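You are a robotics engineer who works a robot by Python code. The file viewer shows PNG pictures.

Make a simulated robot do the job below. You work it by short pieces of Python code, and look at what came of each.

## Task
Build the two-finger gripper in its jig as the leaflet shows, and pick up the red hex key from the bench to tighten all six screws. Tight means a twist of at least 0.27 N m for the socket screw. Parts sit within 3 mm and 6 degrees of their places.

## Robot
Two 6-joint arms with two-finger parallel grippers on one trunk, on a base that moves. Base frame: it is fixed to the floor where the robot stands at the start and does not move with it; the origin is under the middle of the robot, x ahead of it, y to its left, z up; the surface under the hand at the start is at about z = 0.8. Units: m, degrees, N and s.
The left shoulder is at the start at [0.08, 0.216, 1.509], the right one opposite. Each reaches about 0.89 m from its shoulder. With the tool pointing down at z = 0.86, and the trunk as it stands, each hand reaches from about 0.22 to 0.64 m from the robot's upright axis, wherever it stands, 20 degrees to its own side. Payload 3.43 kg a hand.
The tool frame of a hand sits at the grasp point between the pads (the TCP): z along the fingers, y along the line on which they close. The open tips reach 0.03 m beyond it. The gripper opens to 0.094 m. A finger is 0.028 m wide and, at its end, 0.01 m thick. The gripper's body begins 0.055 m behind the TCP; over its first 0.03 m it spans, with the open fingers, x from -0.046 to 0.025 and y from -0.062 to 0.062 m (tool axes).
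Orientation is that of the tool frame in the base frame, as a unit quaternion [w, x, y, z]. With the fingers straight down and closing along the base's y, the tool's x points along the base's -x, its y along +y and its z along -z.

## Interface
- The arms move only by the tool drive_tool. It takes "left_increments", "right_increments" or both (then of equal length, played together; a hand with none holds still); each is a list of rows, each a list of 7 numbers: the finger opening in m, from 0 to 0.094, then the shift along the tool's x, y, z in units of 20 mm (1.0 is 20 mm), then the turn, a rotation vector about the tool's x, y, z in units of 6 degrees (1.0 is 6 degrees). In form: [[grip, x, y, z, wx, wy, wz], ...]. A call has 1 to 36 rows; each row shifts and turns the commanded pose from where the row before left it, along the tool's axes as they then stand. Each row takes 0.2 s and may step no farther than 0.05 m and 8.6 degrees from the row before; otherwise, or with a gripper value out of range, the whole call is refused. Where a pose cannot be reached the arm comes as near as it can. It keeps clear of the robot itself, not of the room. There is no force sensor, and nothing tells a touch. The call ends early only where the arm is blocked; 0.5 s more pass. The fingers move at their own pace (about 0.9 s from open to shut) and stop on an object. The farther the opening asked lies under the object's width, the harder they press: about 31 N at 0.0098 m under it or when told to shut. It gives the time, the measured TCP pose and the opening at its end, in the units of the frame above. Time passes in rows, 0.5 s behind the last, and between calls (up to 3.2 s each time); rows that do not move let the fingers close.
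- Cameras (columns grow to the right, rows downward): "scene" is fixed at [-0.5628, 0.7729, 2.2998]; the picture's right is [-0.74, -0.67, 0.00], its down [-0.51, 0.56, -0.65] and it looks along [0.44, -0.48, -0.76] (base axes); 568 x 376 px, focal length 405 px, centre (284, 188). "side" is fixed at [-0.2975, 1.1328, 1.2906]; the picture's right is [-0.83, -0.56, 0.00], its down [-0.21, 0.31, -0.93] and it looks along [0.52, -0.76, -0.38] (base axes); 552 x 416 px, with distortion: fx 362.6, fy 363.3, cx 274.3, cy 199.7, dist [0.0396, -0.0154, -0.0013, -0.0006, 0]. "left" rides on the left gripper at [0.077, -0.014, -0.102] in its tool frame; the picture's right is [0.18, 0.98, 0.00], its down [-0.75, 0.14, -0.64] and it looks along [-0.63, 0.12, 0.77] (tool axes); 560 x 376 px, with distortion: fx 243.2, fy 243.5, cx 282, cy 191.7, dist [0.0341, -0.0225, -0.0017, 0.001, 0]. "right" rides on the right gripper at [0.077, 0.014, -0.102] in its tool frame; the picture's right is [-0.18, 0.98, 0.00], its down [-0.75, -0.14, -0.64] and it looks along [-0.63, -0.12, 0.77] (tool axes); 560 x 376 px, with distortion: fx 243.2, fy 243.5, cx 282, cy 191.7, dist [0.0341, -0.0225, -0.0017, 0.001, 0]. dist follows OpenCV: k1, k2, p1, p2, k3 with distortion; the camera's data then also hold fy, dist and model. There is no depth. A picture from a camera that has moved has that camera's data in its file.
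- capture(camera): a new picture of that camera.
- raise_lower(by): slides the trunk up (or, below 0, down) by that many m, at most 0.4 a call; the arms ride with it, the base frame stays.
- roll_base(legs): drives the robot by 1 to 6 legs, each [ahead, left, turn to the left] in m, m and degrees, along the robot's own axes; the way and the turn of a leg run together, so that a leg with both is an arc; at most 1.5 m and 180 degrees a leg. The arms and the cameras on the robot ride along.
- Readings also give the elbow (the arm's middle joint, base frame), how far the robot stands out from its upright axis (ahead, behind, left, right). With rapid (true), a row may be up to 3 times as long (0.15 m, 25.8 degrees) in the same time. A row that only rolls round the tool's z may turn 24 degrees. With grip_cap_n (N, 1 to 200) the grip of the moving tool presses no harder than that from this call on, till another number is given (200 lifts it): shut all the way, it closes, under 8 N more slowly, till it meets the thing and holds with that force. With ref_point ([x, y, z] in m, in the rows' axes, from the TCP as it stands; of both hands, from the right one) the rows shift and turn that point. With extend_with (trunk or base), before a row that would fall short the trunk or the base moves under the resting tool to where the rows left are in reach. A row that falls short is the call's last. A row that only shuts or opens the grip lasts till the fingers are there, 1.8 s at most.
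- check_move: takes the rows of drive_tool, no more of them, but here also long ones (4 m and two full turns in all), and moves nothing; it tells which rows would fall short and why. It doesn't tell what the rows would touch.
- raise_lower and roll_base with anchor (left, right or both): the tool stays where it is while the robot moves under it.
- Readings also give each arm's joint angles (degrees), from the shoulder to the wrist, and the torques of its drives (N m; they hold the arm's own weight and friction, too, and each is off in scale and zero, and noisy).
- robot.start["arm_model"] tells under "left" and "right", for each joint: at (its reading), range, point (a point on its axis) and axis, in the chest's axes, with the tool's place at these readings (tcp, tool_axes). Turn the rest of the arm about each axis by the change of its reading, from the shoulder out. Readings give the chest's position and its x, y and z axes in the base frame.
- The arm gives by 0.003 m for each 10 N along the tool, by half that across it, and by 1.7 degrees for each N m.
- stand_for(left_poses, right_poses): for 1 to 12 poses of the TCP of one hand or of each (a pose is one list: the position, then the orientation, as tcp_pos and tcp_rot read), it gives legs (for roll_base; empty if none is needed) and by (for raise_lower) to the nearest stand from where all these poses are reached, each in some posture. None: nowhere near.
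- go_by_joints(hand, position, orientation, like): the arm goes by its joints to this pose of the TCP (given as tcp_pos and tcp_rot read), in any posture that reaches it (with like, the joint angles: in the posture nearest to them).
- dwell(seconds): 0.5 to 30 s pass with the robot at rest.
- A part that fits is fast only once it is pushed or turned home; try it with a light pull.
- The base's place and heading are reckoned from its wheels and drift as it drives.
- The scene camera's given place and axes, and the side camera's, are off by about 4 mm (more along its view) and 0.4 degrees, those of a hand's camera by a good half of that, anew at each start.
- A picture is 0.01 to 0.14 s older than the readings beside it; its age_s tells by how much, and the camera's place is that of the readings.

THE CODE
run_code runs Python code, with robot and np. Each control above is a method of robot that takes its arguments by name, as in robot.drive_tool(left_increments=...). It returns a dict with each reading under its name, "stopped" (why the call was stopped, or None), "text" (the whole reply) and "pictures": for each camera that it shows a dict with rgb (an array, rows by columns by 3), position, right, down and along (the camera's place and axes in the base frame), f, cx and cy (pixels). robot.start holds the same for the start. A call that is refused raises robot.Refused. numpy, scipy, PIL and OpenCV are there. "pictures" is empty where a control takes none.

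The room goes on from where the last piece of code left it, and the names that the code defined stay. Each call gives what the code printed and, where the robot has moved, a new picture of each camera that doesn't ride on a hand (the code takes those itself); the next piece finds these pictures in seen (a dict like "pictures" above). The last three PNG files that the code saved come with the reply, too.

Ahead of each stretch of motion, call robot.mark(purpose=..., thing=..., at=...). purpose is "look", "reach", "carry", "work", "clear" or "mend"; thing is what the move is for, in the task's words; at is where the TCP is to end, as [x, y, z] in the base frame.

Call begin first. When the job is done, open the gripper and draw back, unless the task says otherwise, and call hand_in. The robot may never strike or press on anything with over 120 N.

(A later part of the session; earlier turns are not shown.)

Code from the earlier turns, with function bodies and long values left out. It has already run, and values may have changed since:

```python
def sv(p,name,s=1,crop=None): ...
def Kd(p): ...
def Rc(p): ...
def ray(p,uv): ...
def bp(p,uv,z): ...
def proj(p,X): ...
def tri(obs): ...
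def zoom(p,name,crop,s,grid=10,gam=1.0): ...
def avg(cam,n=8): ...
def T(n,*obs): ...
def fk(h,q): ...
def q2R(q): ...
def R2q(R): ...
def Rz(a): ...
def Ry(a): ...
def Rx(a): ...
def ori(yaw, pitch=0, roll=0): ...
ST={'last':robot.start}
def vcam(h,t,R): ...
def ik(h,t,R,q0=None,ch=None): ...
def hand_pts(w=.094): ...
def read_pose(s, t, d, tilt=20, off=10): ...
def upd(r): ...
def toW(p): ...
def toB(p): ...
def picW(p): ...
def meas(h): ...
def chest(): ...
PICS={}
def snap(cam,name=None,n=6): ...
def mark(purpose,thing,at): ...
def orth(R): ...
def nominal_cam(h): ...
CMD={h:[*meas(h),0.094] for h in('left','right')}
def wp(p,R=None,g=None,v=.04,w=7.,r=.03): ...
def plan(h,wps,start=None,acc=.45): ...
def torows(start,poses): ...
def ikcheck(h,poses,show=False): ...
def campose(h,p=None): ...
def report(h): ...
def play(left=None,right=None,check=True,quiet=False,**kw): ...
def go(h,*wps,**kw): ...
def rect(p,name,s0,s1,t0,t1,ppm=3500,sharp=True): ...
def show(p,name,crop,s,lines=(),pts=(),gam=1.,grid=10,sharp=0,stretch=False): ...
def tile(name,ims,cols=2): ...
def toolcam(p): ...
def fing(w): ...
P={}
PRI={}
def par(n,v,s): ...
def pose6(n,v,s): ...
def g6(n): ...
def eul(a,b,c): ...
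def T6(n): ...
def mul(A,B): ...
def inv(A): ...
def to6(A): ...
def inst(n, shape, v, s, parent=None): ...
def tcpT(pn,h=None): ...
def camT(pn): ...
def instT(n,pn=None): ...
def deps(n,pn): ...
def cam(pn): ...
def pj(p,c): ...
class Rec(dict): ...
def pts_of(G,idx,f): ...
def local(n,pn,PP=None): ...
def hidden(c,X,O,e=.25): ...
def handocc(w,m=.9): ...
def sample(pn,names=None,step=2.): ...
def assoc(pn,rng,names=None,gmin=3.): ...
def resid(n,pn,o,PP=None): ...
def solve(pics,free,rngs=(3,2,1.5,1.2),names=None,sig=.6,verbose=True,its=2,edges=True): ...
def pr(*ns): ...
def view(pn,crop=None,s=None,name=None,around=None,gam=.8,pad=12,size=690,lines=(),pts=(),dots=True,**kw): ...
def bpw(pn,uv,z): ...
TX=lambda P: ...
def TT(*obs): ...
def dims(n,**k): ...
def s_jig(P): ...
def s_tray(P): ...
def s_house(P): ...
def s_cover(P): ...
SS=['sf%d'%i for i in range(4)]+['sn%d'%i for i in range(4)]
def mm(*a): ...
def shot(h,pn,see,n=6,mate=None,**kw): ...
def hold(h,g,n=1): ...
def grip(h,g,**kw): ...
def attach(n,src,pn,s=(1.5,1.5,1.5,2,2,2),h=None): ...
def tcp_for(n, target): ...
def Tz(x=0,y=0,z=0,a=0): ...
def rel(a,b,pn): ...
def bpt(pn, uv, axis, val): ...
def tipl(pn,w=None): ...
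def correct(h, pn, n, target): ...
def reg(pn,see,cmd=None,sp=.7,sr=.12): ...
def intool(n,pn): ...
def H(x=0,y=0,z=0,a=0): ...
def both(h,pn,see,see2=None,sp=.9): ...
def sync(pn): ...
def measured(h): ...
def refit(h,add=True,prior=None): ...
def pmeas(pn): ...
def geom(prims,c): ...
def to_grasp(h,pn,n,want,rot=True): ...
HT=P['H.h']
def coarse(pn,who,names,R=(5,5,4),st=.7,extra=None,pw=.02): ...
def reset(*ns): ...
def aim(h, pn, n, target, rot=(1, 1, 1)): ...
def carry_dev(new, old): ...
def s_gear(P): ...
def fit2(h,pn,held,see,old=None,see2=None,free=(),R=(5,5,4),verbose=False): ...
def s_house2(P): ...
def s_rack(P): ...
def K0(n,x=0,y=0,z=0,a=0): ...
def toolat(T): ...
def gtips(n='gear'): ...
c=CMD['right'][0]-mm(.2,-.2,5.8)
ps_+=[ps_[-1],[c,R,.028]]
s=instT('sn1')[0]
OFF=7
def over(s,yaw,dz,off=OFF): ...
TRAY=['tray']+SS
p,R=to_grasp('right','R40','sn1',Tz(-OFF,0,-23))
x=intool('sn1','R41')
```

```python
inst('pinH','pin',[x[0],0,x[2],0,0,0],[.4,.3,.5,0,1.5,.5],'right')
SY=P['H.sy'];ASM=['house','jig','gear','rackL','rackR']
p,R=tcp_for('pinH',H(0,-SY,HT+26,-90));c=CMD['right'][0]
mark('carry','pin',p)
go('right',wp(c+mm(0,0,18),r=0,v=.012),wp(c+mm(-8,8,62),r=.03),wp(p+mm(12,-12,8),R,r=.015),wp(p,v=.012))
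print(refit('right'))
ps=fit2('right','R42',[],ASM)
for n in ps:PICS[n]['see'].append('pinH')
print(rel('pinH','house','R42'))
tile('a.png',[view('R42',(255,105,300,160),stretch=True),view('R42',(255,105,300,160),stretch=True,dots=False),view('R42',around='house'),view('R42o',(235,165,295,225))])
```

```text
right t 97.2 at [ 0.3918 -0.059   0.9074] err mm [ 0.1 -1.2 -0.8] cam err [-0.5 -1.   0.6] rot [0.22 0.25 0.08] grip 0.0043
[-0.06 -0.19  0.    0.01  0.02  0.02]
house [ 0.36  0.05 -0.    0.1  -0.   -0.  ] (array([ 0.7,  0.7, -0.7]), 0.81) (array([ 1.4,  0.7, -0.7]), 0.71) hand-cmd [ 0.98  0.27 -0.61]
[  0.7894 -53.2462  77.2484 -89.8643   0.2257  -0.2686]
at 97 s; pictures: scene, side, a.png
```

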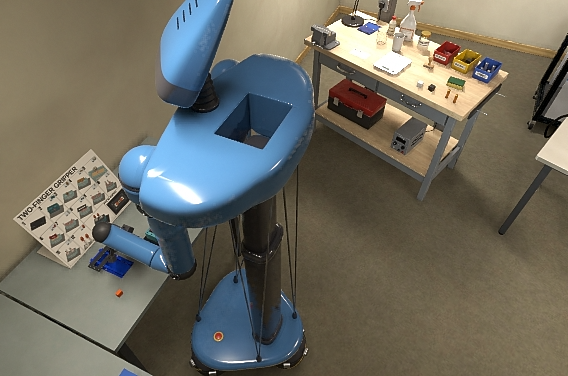

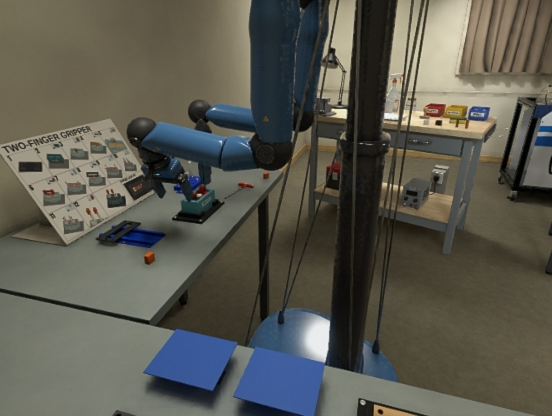

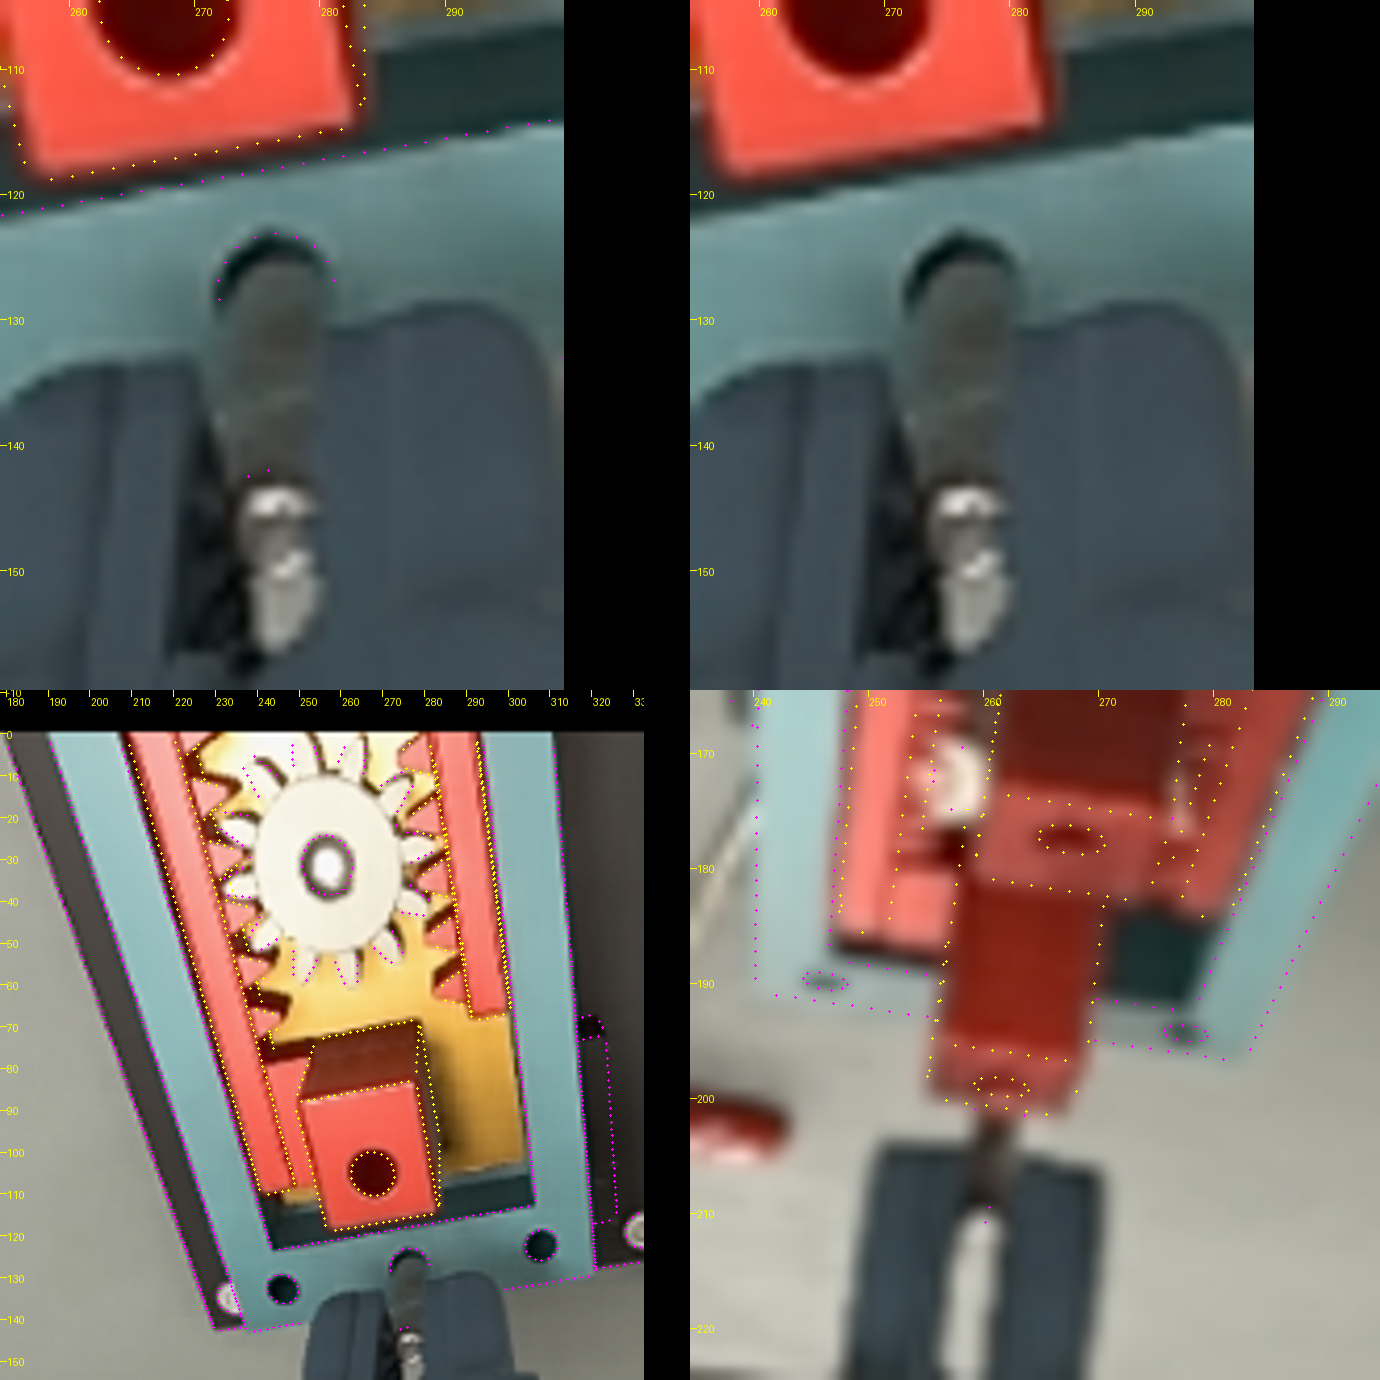

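```python
print(bpt('R42',[(276.5,125.3)],0,-7.3-2.2),bpt('R42',[(276.5,125.3)],0,-7.3-2.9),bpt('R42',[(276.7,143)],0,-7.3-2.2))
p,R=aim('right','R42','pinH',H(0,-SY,HT+17,-90),rot=(.7,.7,0))
mark('work','pin',p-mm(0,0,6))
go('right',wp(p+mm(0,0,6),R,v=.003,r=0),wp(p,v=.002))
print(ST['last']['right_joint torques'])
ps=fit2('right','R43',[],ASM,'R42')
for n in ps:PICS[n]['see'].append('pinH')
print(rel('pinH','house','R43'))
tile('a.png',[view('R43',(255,105,300,160),stretch=True),view('R43',(255,105,300,160),stretch=True,dots=False)])
```

```text
[[ -9.5     -0.2152 -46.8521]] [[-10.2     -0.0452 -45.298 ]] [[ -9.5      0.3649 -23.2315]]
right t 98.4 at [ 0.3893 -0.0587  0.9052] err mm [-1.6 -0.7  5.4] cam err [-0.   0.1  3.3] rot [-0.07 -0.11  0.27] grip 0.0043
[-0.22, 4.96, 0.85, 4.72, 0.06, 0.3, 0.01]
house [ 0.34 -0.08 -0.07  0.04 -0.    0.  ] (array([-0.7,  0. ,  2.8]), 0.79) (array([ 0.7,  0.7, -0.7]), 0.71) hand-cmd [0.43 0.62 3.89]
[ -0.3692 -52.9659  73.4021 -89.785   -0.1885   0.1646]
at 98 s; pictures: scene, side, a.png
```

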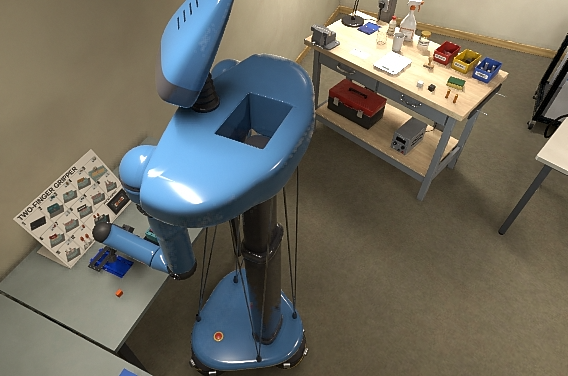

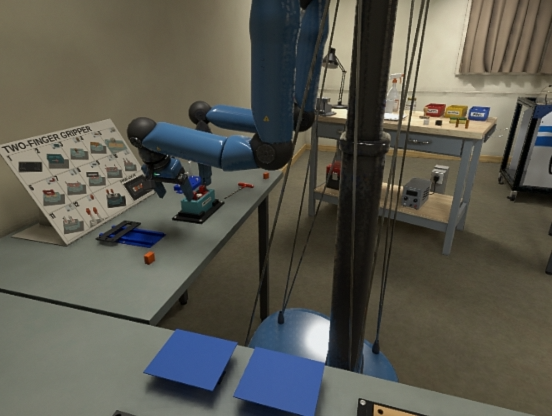

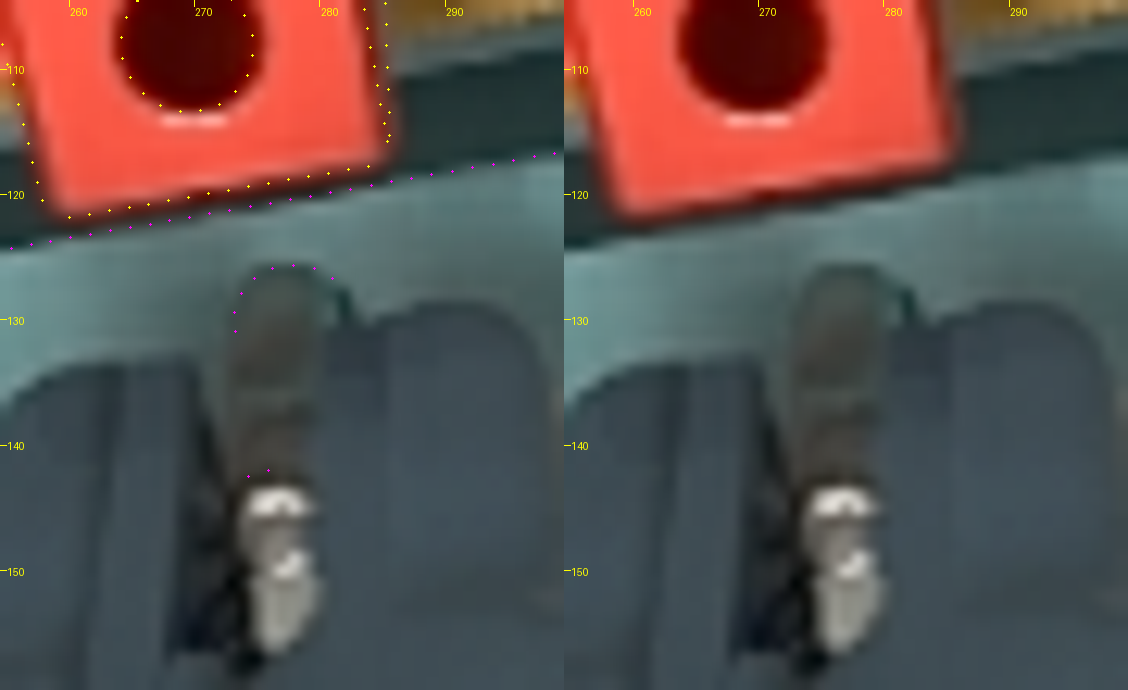

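```python
P['D.L']=22;PRI['D.L']=(22,.5);P['pinH.y']=-.2
c=CMD['right'][0]+mm(.6,-.45,0)
go('right',wp(c+mm(0,0,4.6),v=.004,r=0),wp(c+mm(0,0,4.5),v=.002,r=0),wp(c+mm(0,0,.5),v=.0015))
print(ST['last']['right_joint torques'])
ps=fit2('right','R44',[],ASM,'R43')
for n in ps:PICS[n]['see'].append('pinH')
print(rel('pinH','house','R44'))
tile('a.png',[view('R44',(255,105,300,160),stretch=True),view('R44',(255,105,300,160),stretch=True,dots=False)])
```

```text
right t 99.6 at [ 0.3908 -0.0589  0.9015] err mm [-0.6 -0.4  1.2] cam err [ 0.9 -1.   1.6] rot [-0.14  0.11  0.2 ] grip 0.0043
[-0.28, 8.06, 0.73, 6.84, -0.25, 0.34, 0.04]
house [ 0.36  0.11  0.02  0.09 -0.   -0.  ] (array([ 0. ,  0. , -2.8]), 0.8) (array([ 0.7,  0.7, -0.7]), 0.71) hand-cmd [0.6  0.68 1.59]
[  0.063  -53.5678  71.5096 -89.8627  -0.2169  -0.0259]
at 100 s; pictures: scene, side, a.png
```

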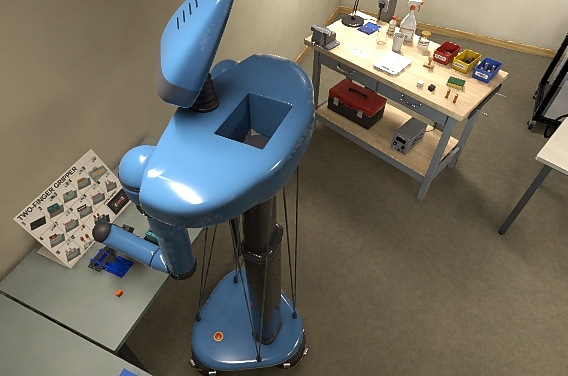

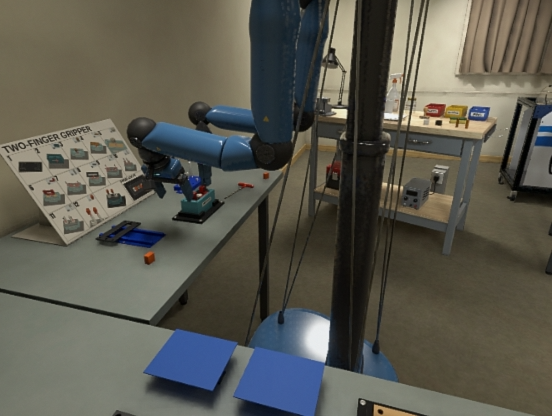

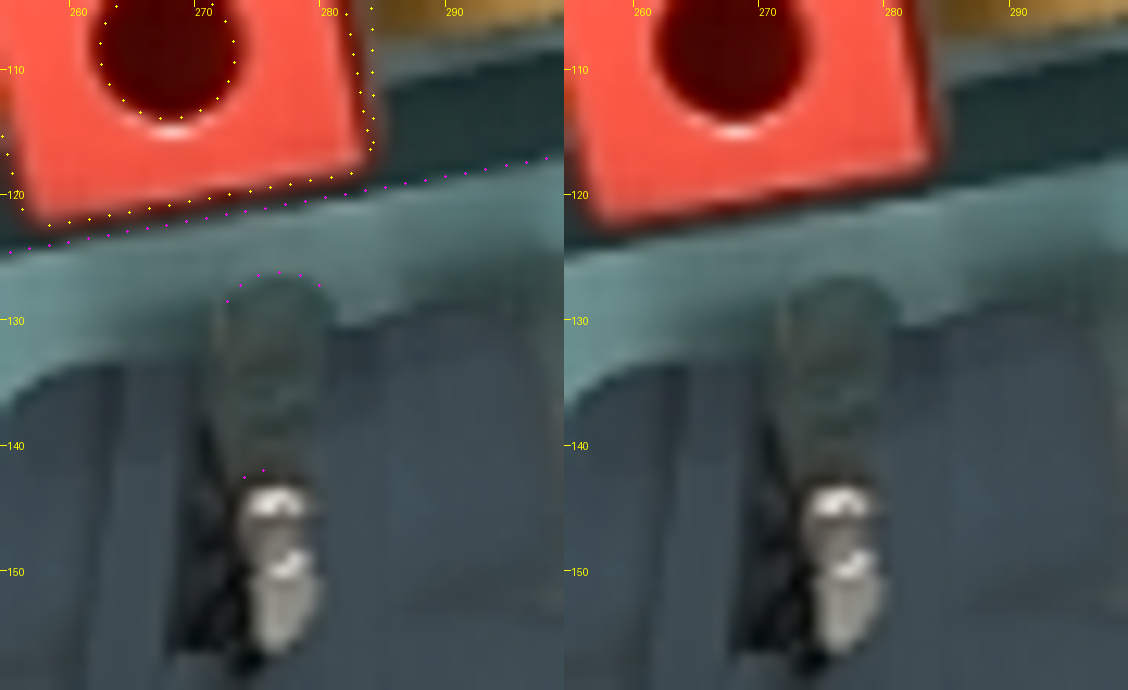

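```python
c=CMD['right'][0]
go('right',wp(c-mm(0,0,11),v=.0025))
print(ST['last']['right_joint torques'])
ps=fit2('right','R45',[],ASM,'R44')
for n in ps:PICS[n]['see'].append('pinH')
print(rel('pinH','house','R45'))
tile('a.png',[view('R45',(255,105,300,160),stretch=True),view('R45',(255,105,300,160),stretch=True,dots=False)])
```

```text
right t 100.8 at [ 0.3914 -0.0594  0.896 ] err mm [-0.1 -0.9  6.7] cam err [0.2 0.  6.1] rot [ 0.03 -0.08  0.17] grip 0.0043
[0.04, 4.26, 0.98, 3.39, 0.09, 0.67, -0.03]
house [ 0.46  0.01 -0.04  0.22 -0.   -0.  ] (array([0. , 0. , 2.8]), 0.8) (array([ 0.7,  0.7, -0.7]), 0.72) hand-cmd [0.7  0.65 5.33]
[  0.0008 -53.4343  64.326  -89.9748  -0.0518   0.1725]
at 101 s; pictures: scene, side, a.png
```

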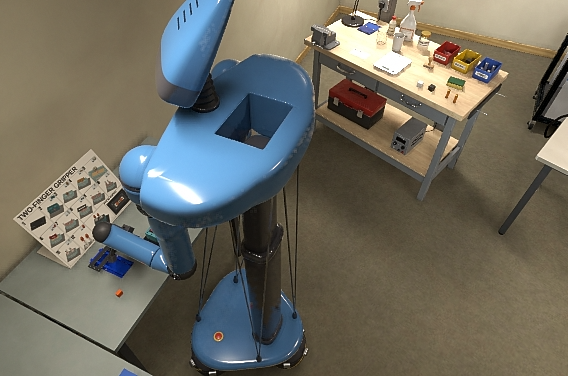

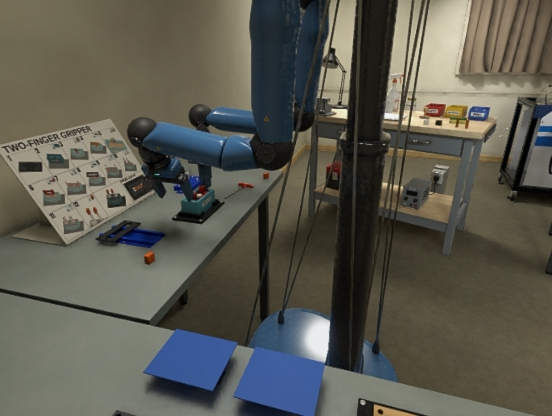

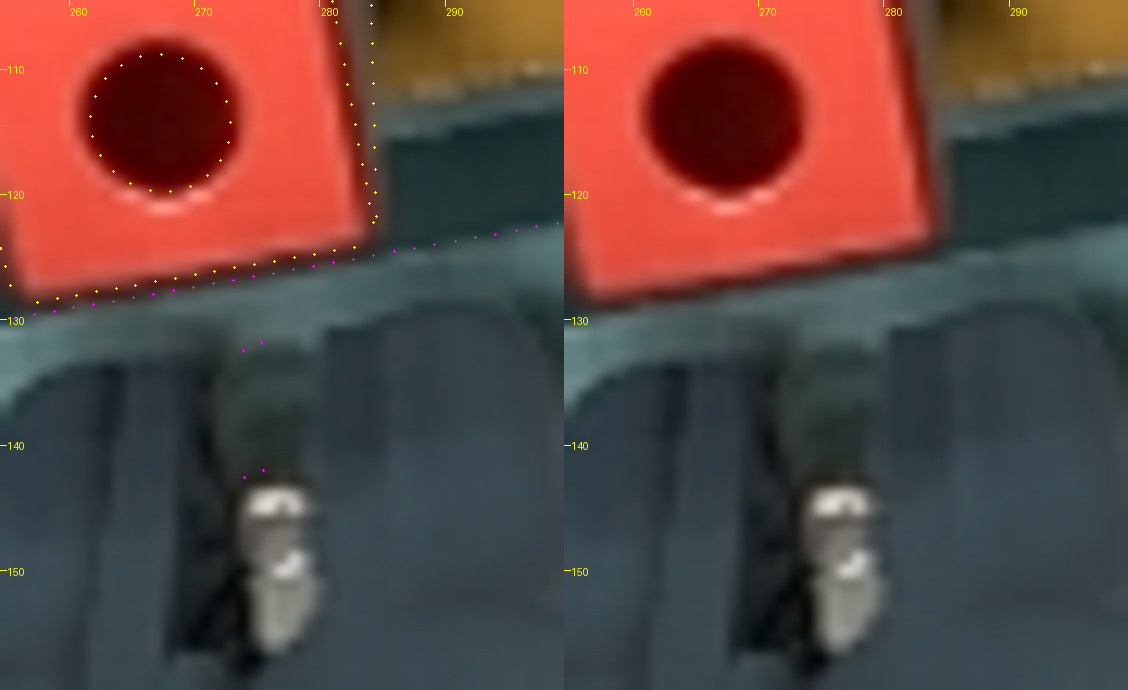

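```python
c=CMD['right'][0]
go('right',wp(c-mm(0,0,4),v=.0025))
print(ST['last']['right_joint torques'])
ps=fit2('right','R46',[],ASM,'R45')
print(rel('pinH','house','R46'))
view('R46',(255,105,300,160),stretch=True,dots=False,name='a.png')
```

```text
right t 101.5 at [ 0.3912 -0.0577  0.895 ] err mm [-0.2  0.9  9.7] cam err [ 0.6 -0.6  8.8] rot [ 0.18 -0.34  0.25] grip 0.0044
[-0.48, 2.44, 0.85, 1.84, 0.07, 0.6, -0.05]
house [ 0.41  0.09 -0.05  0.19 -0.   -0.  ] (array([0. , 0. , 2.8]), 0.8) (array([ 0.7,  0.7, -0.7]), 0.71) hand-cmd [0.47 0.78 9.07]
[ -0.0355 -53.3186  64.0927 -89.9326   0.0819   0.4525]
at 101 s; pictures: scene, side, a.png
```

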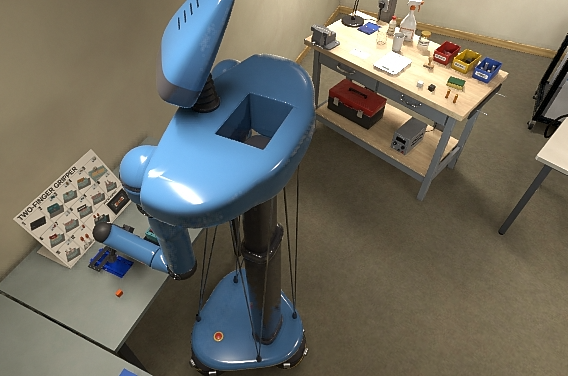

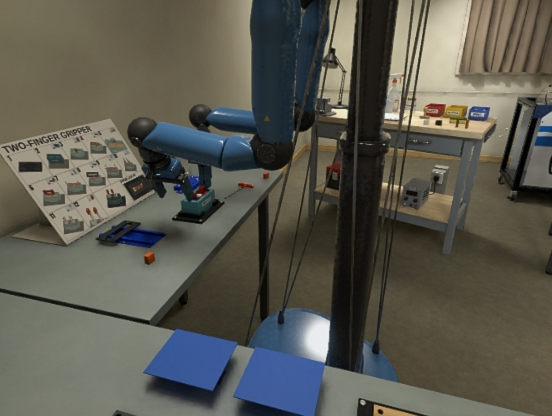

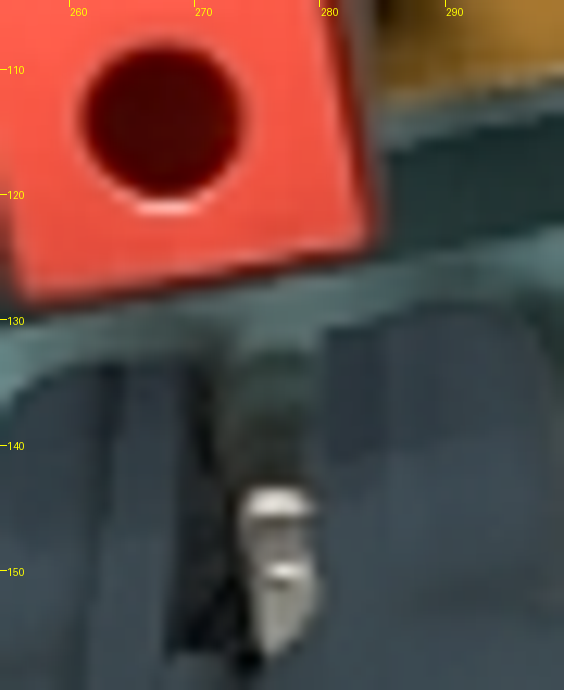

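```python
c=CMD['right'][0]
mark('work','pin',c+mm(0,0,9.3+2.5))
go('right',wp(c+mm(0,0,9.3+2.5),v=.005))
print(ST['last']['right_joint torques'])
for k,s in(('z',1),('b',.5),('c',1)):PRI['house.'+k]=(0,s)
ps=fit2('right','R47',[],ASM,'R46')
print(rel('pinH','house','R47'))
for k,s in(('z',.1),('b',.02),('c',.02)):PRI['house.'+k]=(0,s);P['house.'+k]=0
view('R47',(255,105,300,160),stretch=True,dots=False,name='a.png')
```

```text
right t 103.0 at [ 0.3899 -0.0584  0.8978] err mm [-1.5  0.1  0.7] cam err [-0.2 -1.5 -0.8] rot [ 0.05 -0.1   0.2 ] grip 0.0043
[0.15, 7.76, 1.1, 6.94, -0.18, 0.3, 0.06]
house [ 0.31  0.2   0.39  0.14  0.13 -0.11] (array([ 0.7,  1.4, -2.8]), 0.55) (array([ 0.7,  0.7, -0.7]), 0.71) hand-cmd [0.55 2.11 3.52]
[  0.0076 -52.3087  69.7921 -89.8866   0.0078   0.5148]
at 103 s; pictures: scene, side, a.png
```

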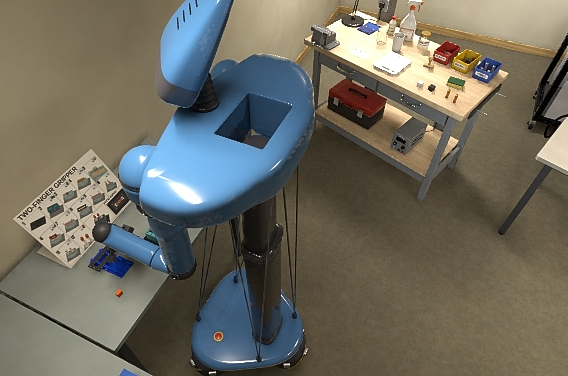

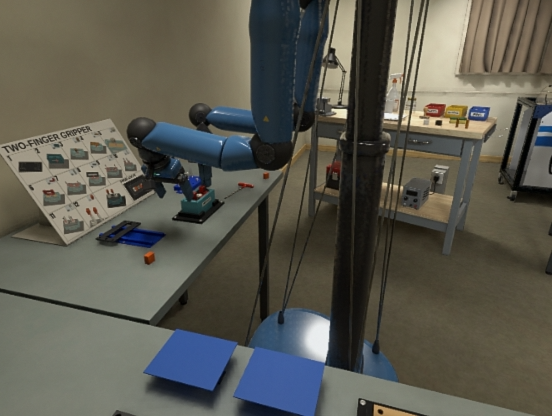

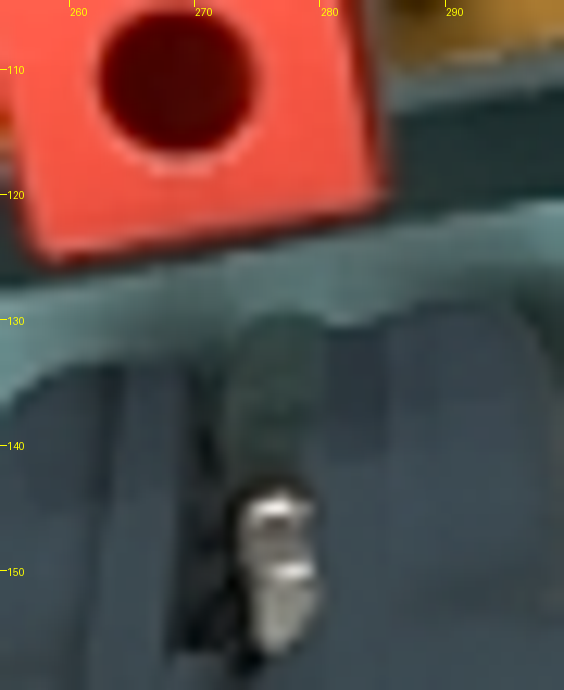

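```python
def fit2(h,pn,held,see,old=None,see2=None,free=(),R=(5,5,4),verbose=False):
    ps=both(h,pn,held+see,None if see2 is None else see2,sp=1.5)
    if old:
        for k in 'xyz':P[pn+'.'+k]=.7*P[old+'.'+k]
    fix=[s for s in see if s in('house','jig','cover')]
    a=coarse(pn,pn,fix,R=R if not old else (3,3,4));f2=[s for s in PICS[pn+'o']['see'] if s in fix]
    b=coarse(pn+'o',pn+'o',f2,R=(3,3,2)) if f2 else None
    solve(ps,ps+['house'],rngs=(2,),names=fix,verbose=False)
    solve(ps,ps+held+['house']+list(free),rngs=(2,1.5,1.2),verbose=verbose)
    print('house',g6('house')[[0,1,3]].round(2),'scores',a[1],b and b[1],'hand-cmd',(tcpT(pn)[0]-PICS[pn]['cmd'][0]*1e3).round(2))
    for n in held:print(n,'in house',rel(n,'house',pn).round(2),'in hand',g6(n).round(2))
    return ps
c=CMD['right'][0]+mm(-.2,.2,0)
mark('work','pin',c-mm(0,0,3))
go('right',wp(c+mm(0,0,8.3),v=.004,r=0),quiet=True)
go('right',wp(c+mm(0,0,2),v=.002))
ps=fit2('right','R48',[],ASM,'R44');print(rel('pinH','house','R48'))
```

```text
right t 104.9 at [ 0.3899 -0.0582  0.9045] err mm [-1.4  0.1  5.4] cam err [-0.1  2.2  5.5] rot [ 0.3  -0.14  0.24] grip 0.0043
house [0.24 0.14 0.12] scores 0.8 0.71 hand-cmd [-0.01  1.76  4.89]
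[ -0.5734 -52.1353  73.6969 -89.7915   0.2311   0.2323]
at 105 s; pictures: scene, side
```

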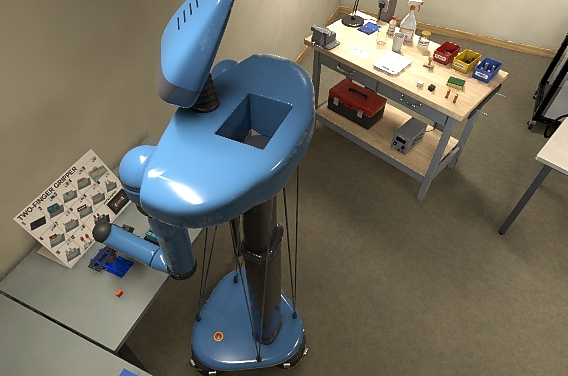

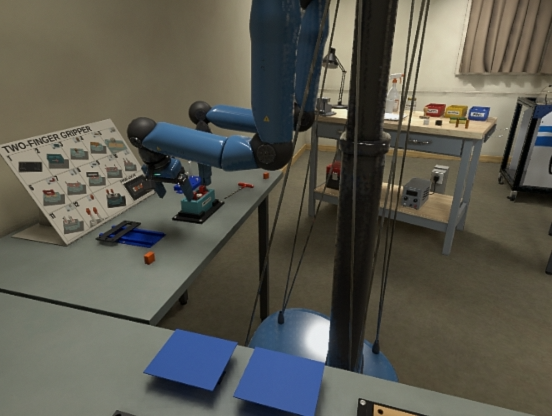

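```python
c=CMD['right'][0];R=CMD['right'][1]
seq=[(0,0,2),(0,0,4),(.2,-.4,4.2),(.4,-.8,4),(.6,-1.2,3.6),(.6,-1.3,3),(.6,-1.3,2),(.6,-1.2,1)]
play(right=[[c+mm(s),R,0] for s in seq])
ps=fit2('right','R49',[],ASM,'R44');print(rel('pinH','house','R49'))
```

```text
right t 106.9 at [ 0.3911 -0.0593  0.9003] err mm [-0.7  0.2  0.2] cam err [-0.2  1.2 -0.3] rot [0.17 0.01 0.2 ] grip 0.0043
house [ 0.39 -0.46  0.21] scores 0.81 0.71 hand-cmd [0.32 0.74 0.11]
[  0.0898 -53.8049  69.8911 -89.9851   0.1077   0.1221]
at 107 s; pictures: scene, side
```

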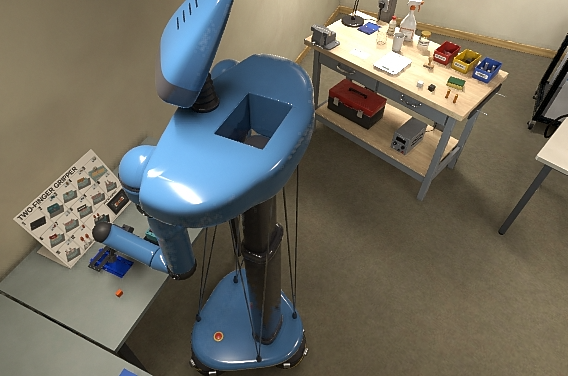

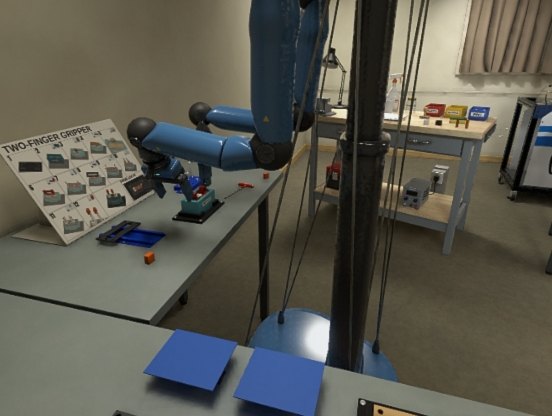

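```python
c=CMD['right'][0]+mm(0,.5,0)
go('right',wp(c-mm(0,0,5.8+15),v=.005))
print(ST['last']['right_joint torques'])
ps=fit2('right','R50',[],ASM,'R44');a=rel('pinH','house','R50');print(a)
defl=(tcpT('R50')[0]-CMD['right'][0]*1e3)[2]
go('right',wp(CMD['right'][0]+mm(0,0,defl+2.5),v=.007))
ps=fit2('right','R51',[],ASM,'R44');print(rel('pinH','house','R51'))
tile('a.png',[view(n,(255,105,300,160),stretch=True,dots=False) for n in('R50','R51')])
```

```text
right t 108.0 at [ 0.3915 -0.0577  0.8896] err mm [-0.3  1.4 10.3] cam err [ 0.2  1.8 10.3] rot [ 0.3  -0.31  0.23] grip 0.0046
[-0.48, 1.14, 0.58, 0.12, 0.02, 0.89, -0.01]
house [ 0.45 -0.38  0.26] scores 0.82 0.71 hand-cmd [ 0.13  1.63 10.51]
[ -0.0543 -52.422   59.5521 -89.999    0.3132   0.4941]
right t 109.1 at [ 0.3909 -0.0584  0.8932] err mm [-1.   0.6  0.9] cam err [-0.1  0.1 -0.4] rot [ 0.24 -0.12  0.25] grip 0.0046
house [ 0.36 -0.31  0.25] scores 0.81 0.71 hand-cmd [ 0.09  1.45 -1.03]
[ -0.1062 -52.7029  61.0117 -89.9463   0.1996   0.2356]
at 109 s; pictures: scene, side, a.png
```

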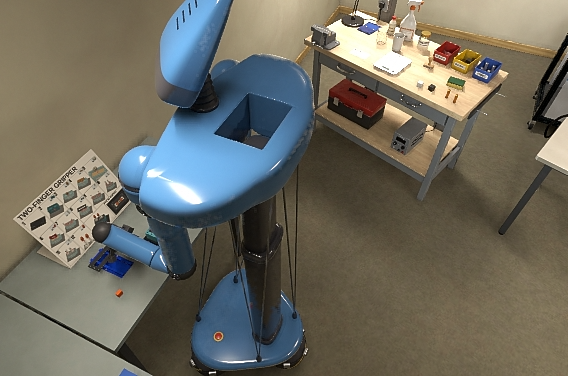

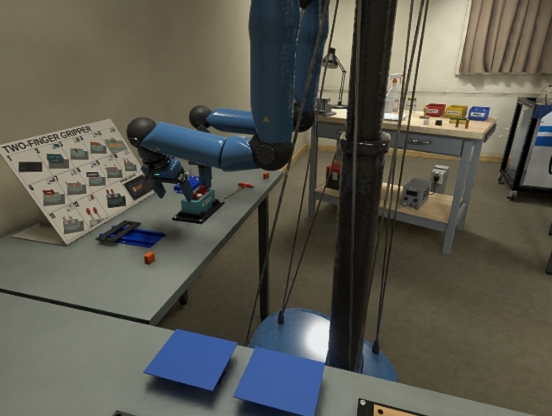

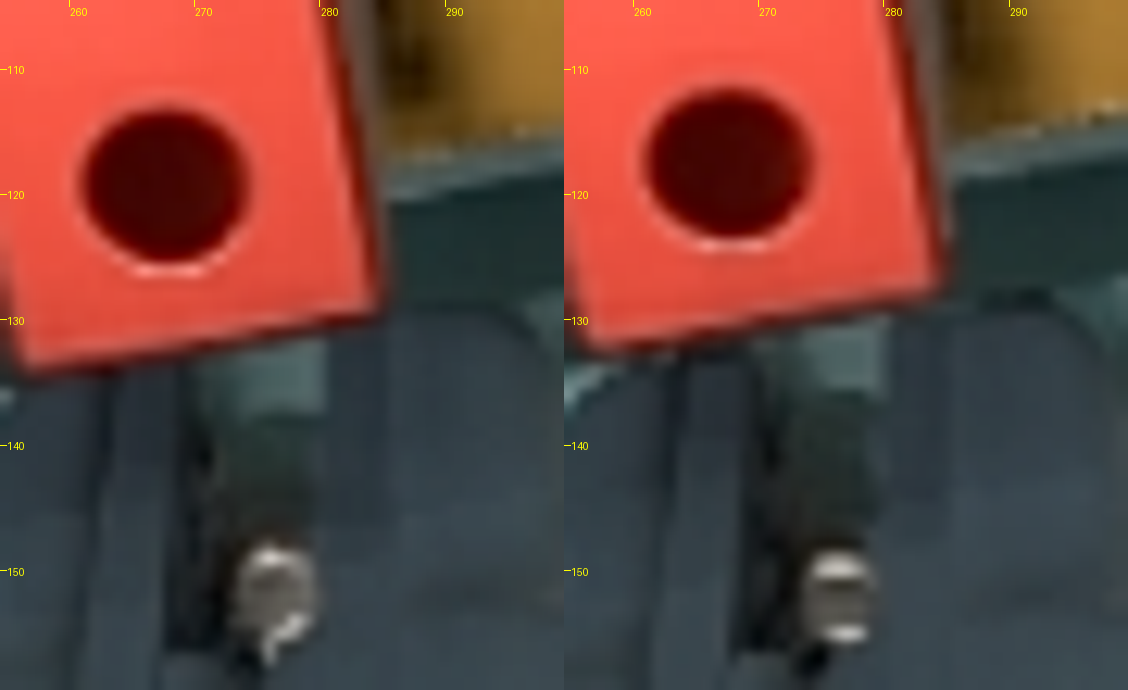

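```python
c=CMD['right'][0].copy();R=CMD['right'][1]
# hand is 1.5 mm above the rim; pin top is 12.2 mm above the rim when down
mark('work','pin',c+mm(0,0,11))
play(right=[[c-mm(0,0,1),R,0],[c-mm(0,0,1),R,.011]],quiet=True)
ps_=plan('right',[wp(c+mm(0,0,13.5),v=.006)]);ps_+=[[ps_[-1][0],R,0]]
play(right=ps_)
ps=fit2('right','R52',[],ASM,'R44')
inst('pinR','pin',[0,-SY,64.1,0,0,0],[.3,.3,1,0,0,0],'house')
print(intool('pinR','R52'))
for n in ps:PICS[n]['see'].append('pinR')
view('R52',(255,105,300,160),stretch=True,name='a.png')
```

```text
right t 111.6 at [ 0.3907 -0.0579  0.9072] err mm [-1.1  1.1  1.4] cam err [-0.2 -0.3  1.1] rot [ 0.25 -0.14  0.34] grip 0.0
house [ 0.55 -0.48 -0.02] scores 0.8 0.7 hand-cmd [0.57 1.4  0.23]
[ -6.5492  -0.6722 -34.8199  89.6207   0.2342  -0.1702]
at 112 s; pictures: scene, side, a.png
```

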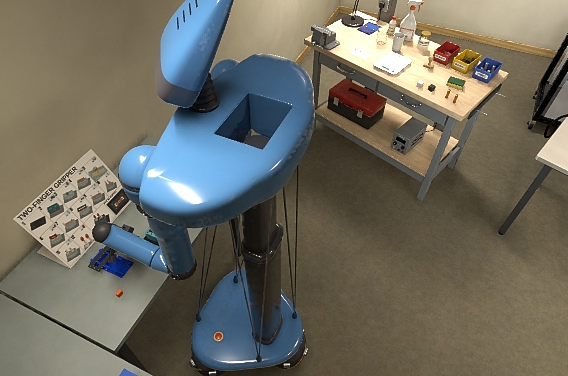

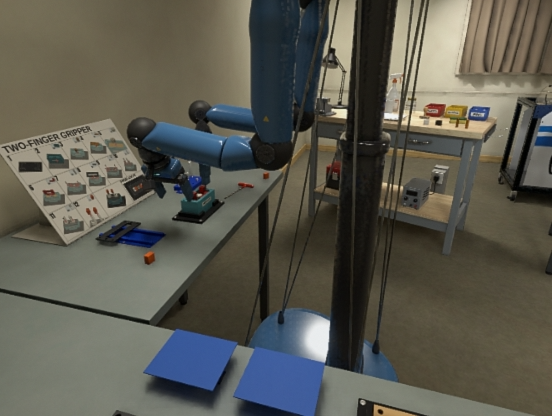

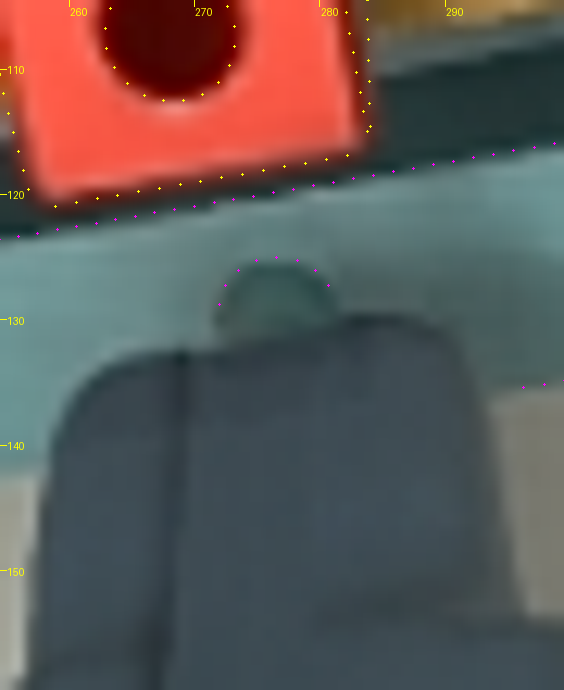

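```python
c=CMD['right'][0].copy();R=CMD['right'][1]
go('right',wp(c-mm(0,0,24),v=.006))
print(ST['last']['right_joint torques'])
ps=fit2('right','R53',[],ASM,'R44');print(intool('pinR','R53'))
```

```text
right t 113.0 at [ 0.3915 -0.0577  0.9032] err mm [-0.3  1.4 21.4] cam err [-0.4  1.4 21. ] rot [ 0.87 -0.85  0.3 ] grip 0.0
[-1.02, -7.13, 0.69, -7.58, -0.12, 1.3, 0.02]
house [ 0.57 -0.45 -0.01] scores 0.81 0.7 hand-cmd [ 0.09  2.02 20.66]
[ -5.608   -0.5959 -31.3108  89.6701   1.0309  -0.8192]
at 113 s; pictures: scene, side
```

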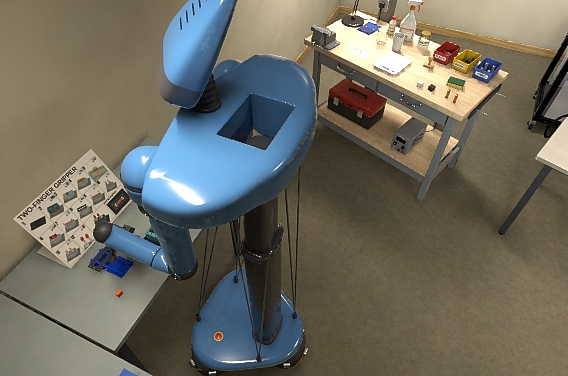

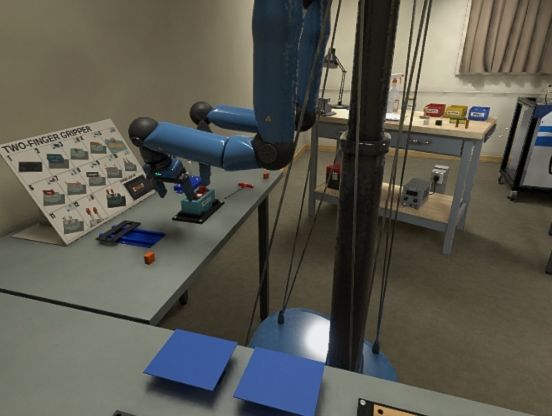

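```python
ps_=plan('right',[wp(c-mm(0,0,1.5),v=.012)]);ps_+=[[ps_[-1][0],R,.011]]*3
ps_+=plan('right',[wp(c+mm(-.4,0,-11),v=.006)],start=ps_[-1])
play(right=ps_,quiet=True);grip('right',0,quiet=True)
ps=fit2('right','R54',[],ASM,'R44');print(intool('pinR','R54'))
go('right',wp(CMD['right'][0]+mm(0,0,3),v=.004))
ps=fit2('right','R55',[],ASM,'R44');print(intool('pinR','R55'))
tile('a.png',[view(n,(255,105,300,160),stretch=True,dots=False) for n in('R54','R55')])
```

```text
house [ 0.56 -0.5  -0.06] scores 0.8 0.71 hand-cmd [0.26 1.6  0.33]
[ -6.4087   0.1065 -23.9172  89.6672   0.0552  -0.0529]
right t 116.4 at [ 0.3913 -0.058   0.8984] err mm [-0.1  1.   0.6] cam err [1.1 0.8 0.1] rot [0.09 0.12 0.35] grip 0.0043
house [ 0.52 -0.5  -0.05] scores 0.8 0.71 hand-cmd [ 0.22  1.45 -0.52]
[ -6.5528   0.1249 -26.067   89.6403   0.0397  -0.0361]
at 116 s; pictures: scene, side, a.png
```

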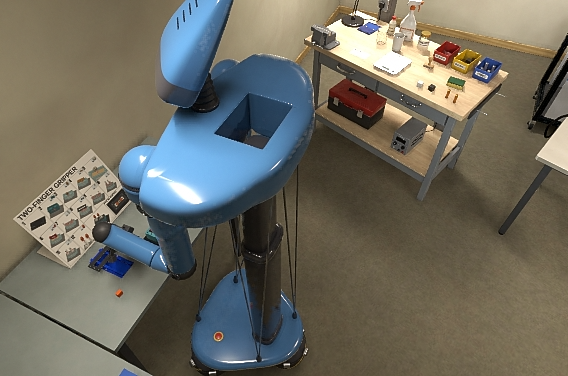

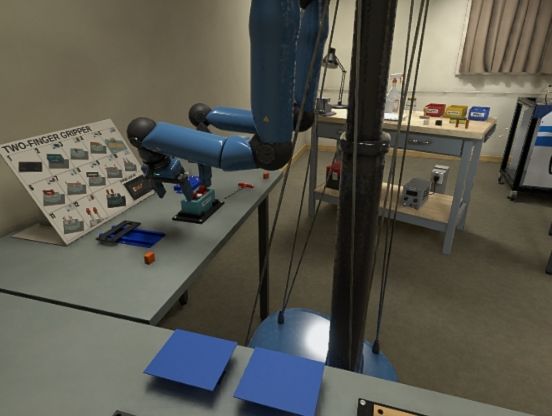

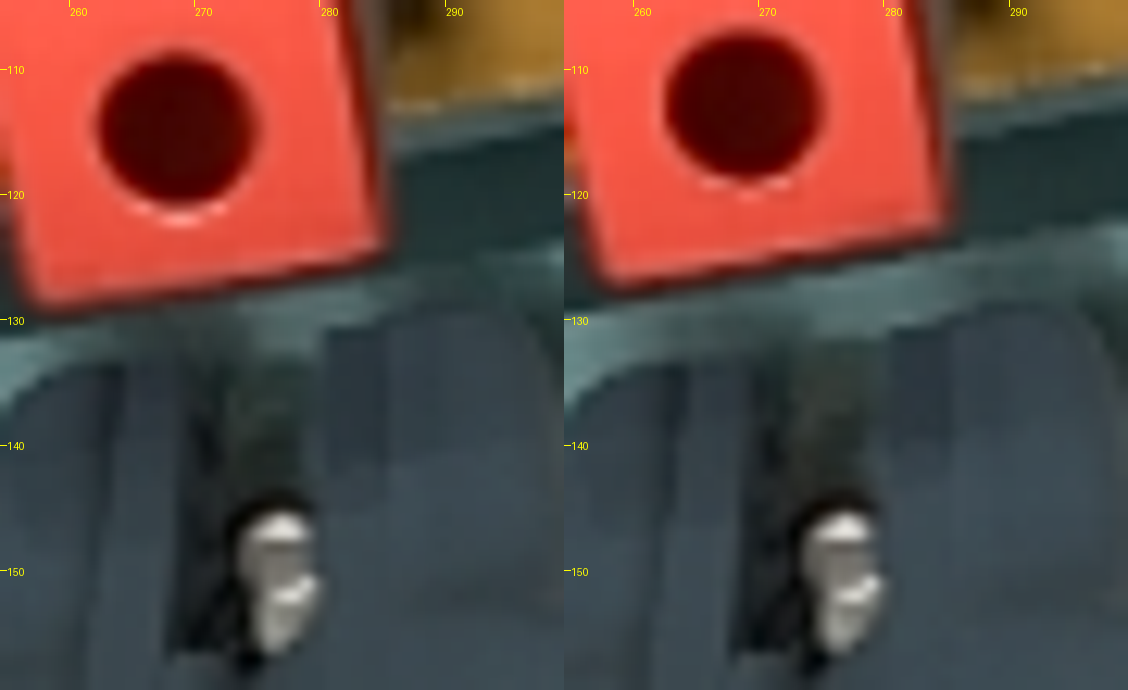

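```python
c=CMD['right'][0]-mm(0,0,3);R=CMD['right'][1]
s=instT('sn0')[0];p,Rp=over(s,0,30.5+8)
mark('reach','pin',p-mm(0,0,15))
pr_=[[c,R,0],[c,R,0],[c,R,0]];play(right=pr_+[[c,R,.011]],quiet=True)
pr_=plan('right',[wp(c+mm(0,-2,26),r=.012,v=.025),wp(p+mm(-25,20,28),ori(-15),.018,r=.03),wp(p,Rp,v=.015)])
cv=g6('cover0');pc=mm(cv[0],cv[1],859)
pl=plan('left',[wp(pc+mm(-10,-5,35),ori(-90),.075,r=.03),wp(pc,v=.015)])
play(left=pl,right=pr_)
print(refit('right'),refit('left'))
SS.remove('sn1')
def tray_fit(pn,skip=None,old=None):
    shot('right',pn,['tray']+[s for s in SS if s!=skip],sp=1.5)
    sc=coarse(pn,pn,['tray'],R=(3,3,3));solve([pn],[pn],rngs=(2,1.5,1.2),names=['tray'],verbose=False);return sc
print(tray_fit('R56'))
solve(['R56','R40','R1','R2','R3'],['R56']+SS,rngs=(1.5,1.2),names=['tray']+SS,verbose=False);pr('sn0');print(intool('sn0','R56'))
shot('left','L56',['cover0','rails'],sp=1.5);print(coarse('L56','L56',['cover0']));solve(['L56'],['L56'],rngs=(2,1.5,1.2),names=['cover0']);print(intool('cover0','L56'))
tile('a.png',[view('R56',around='tray',pad=5),view('L56',around='cover0')])
```

```text
left t 121.4 at [0.5285 0.2191 0.8597] err mm [-1.4  1.6  0.7] cam err [-0.2  1.  -0.2] rot [ 0.07 -0.1  -0.08] grip 0.0747
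right t 121.4 at [ 0.5278 -0.1591  0.8678] err mm [-0.2  0.   1.8] cam err [0.2 0.3 0.1] rot [-0.12  0.15  0.1 ] grip 0.0176
[-0.01  0.02  0.11 -0.01  0.    0.01] [-0.13  0.16  0.09  0.01 -0.01  0.02]
(array([-0.7,  0.7,  0. ]), 0.71)
sn0 x=-19.91(0.12) y=52.23(0.08) z=27.21(0.22)
[ -6.0179  -1.1019 -39.4173   0.0654  -0.1466   0.105 ]
(array([0. , 0.7, 0. ]), 0.66)
{'L56:cover0': (442, 0.57)}
L56 x=-0.22(0.11) y=0.87(0.12) z=0.80(0.20) a=-0.02(0.06) b=0.01(0.12) c=0.03(0.11)
[  1.7492   0.7174 -44.0236  90.2068   0.0864  -0.0966]
at 121 s; pictures: scene, side, a.png
```

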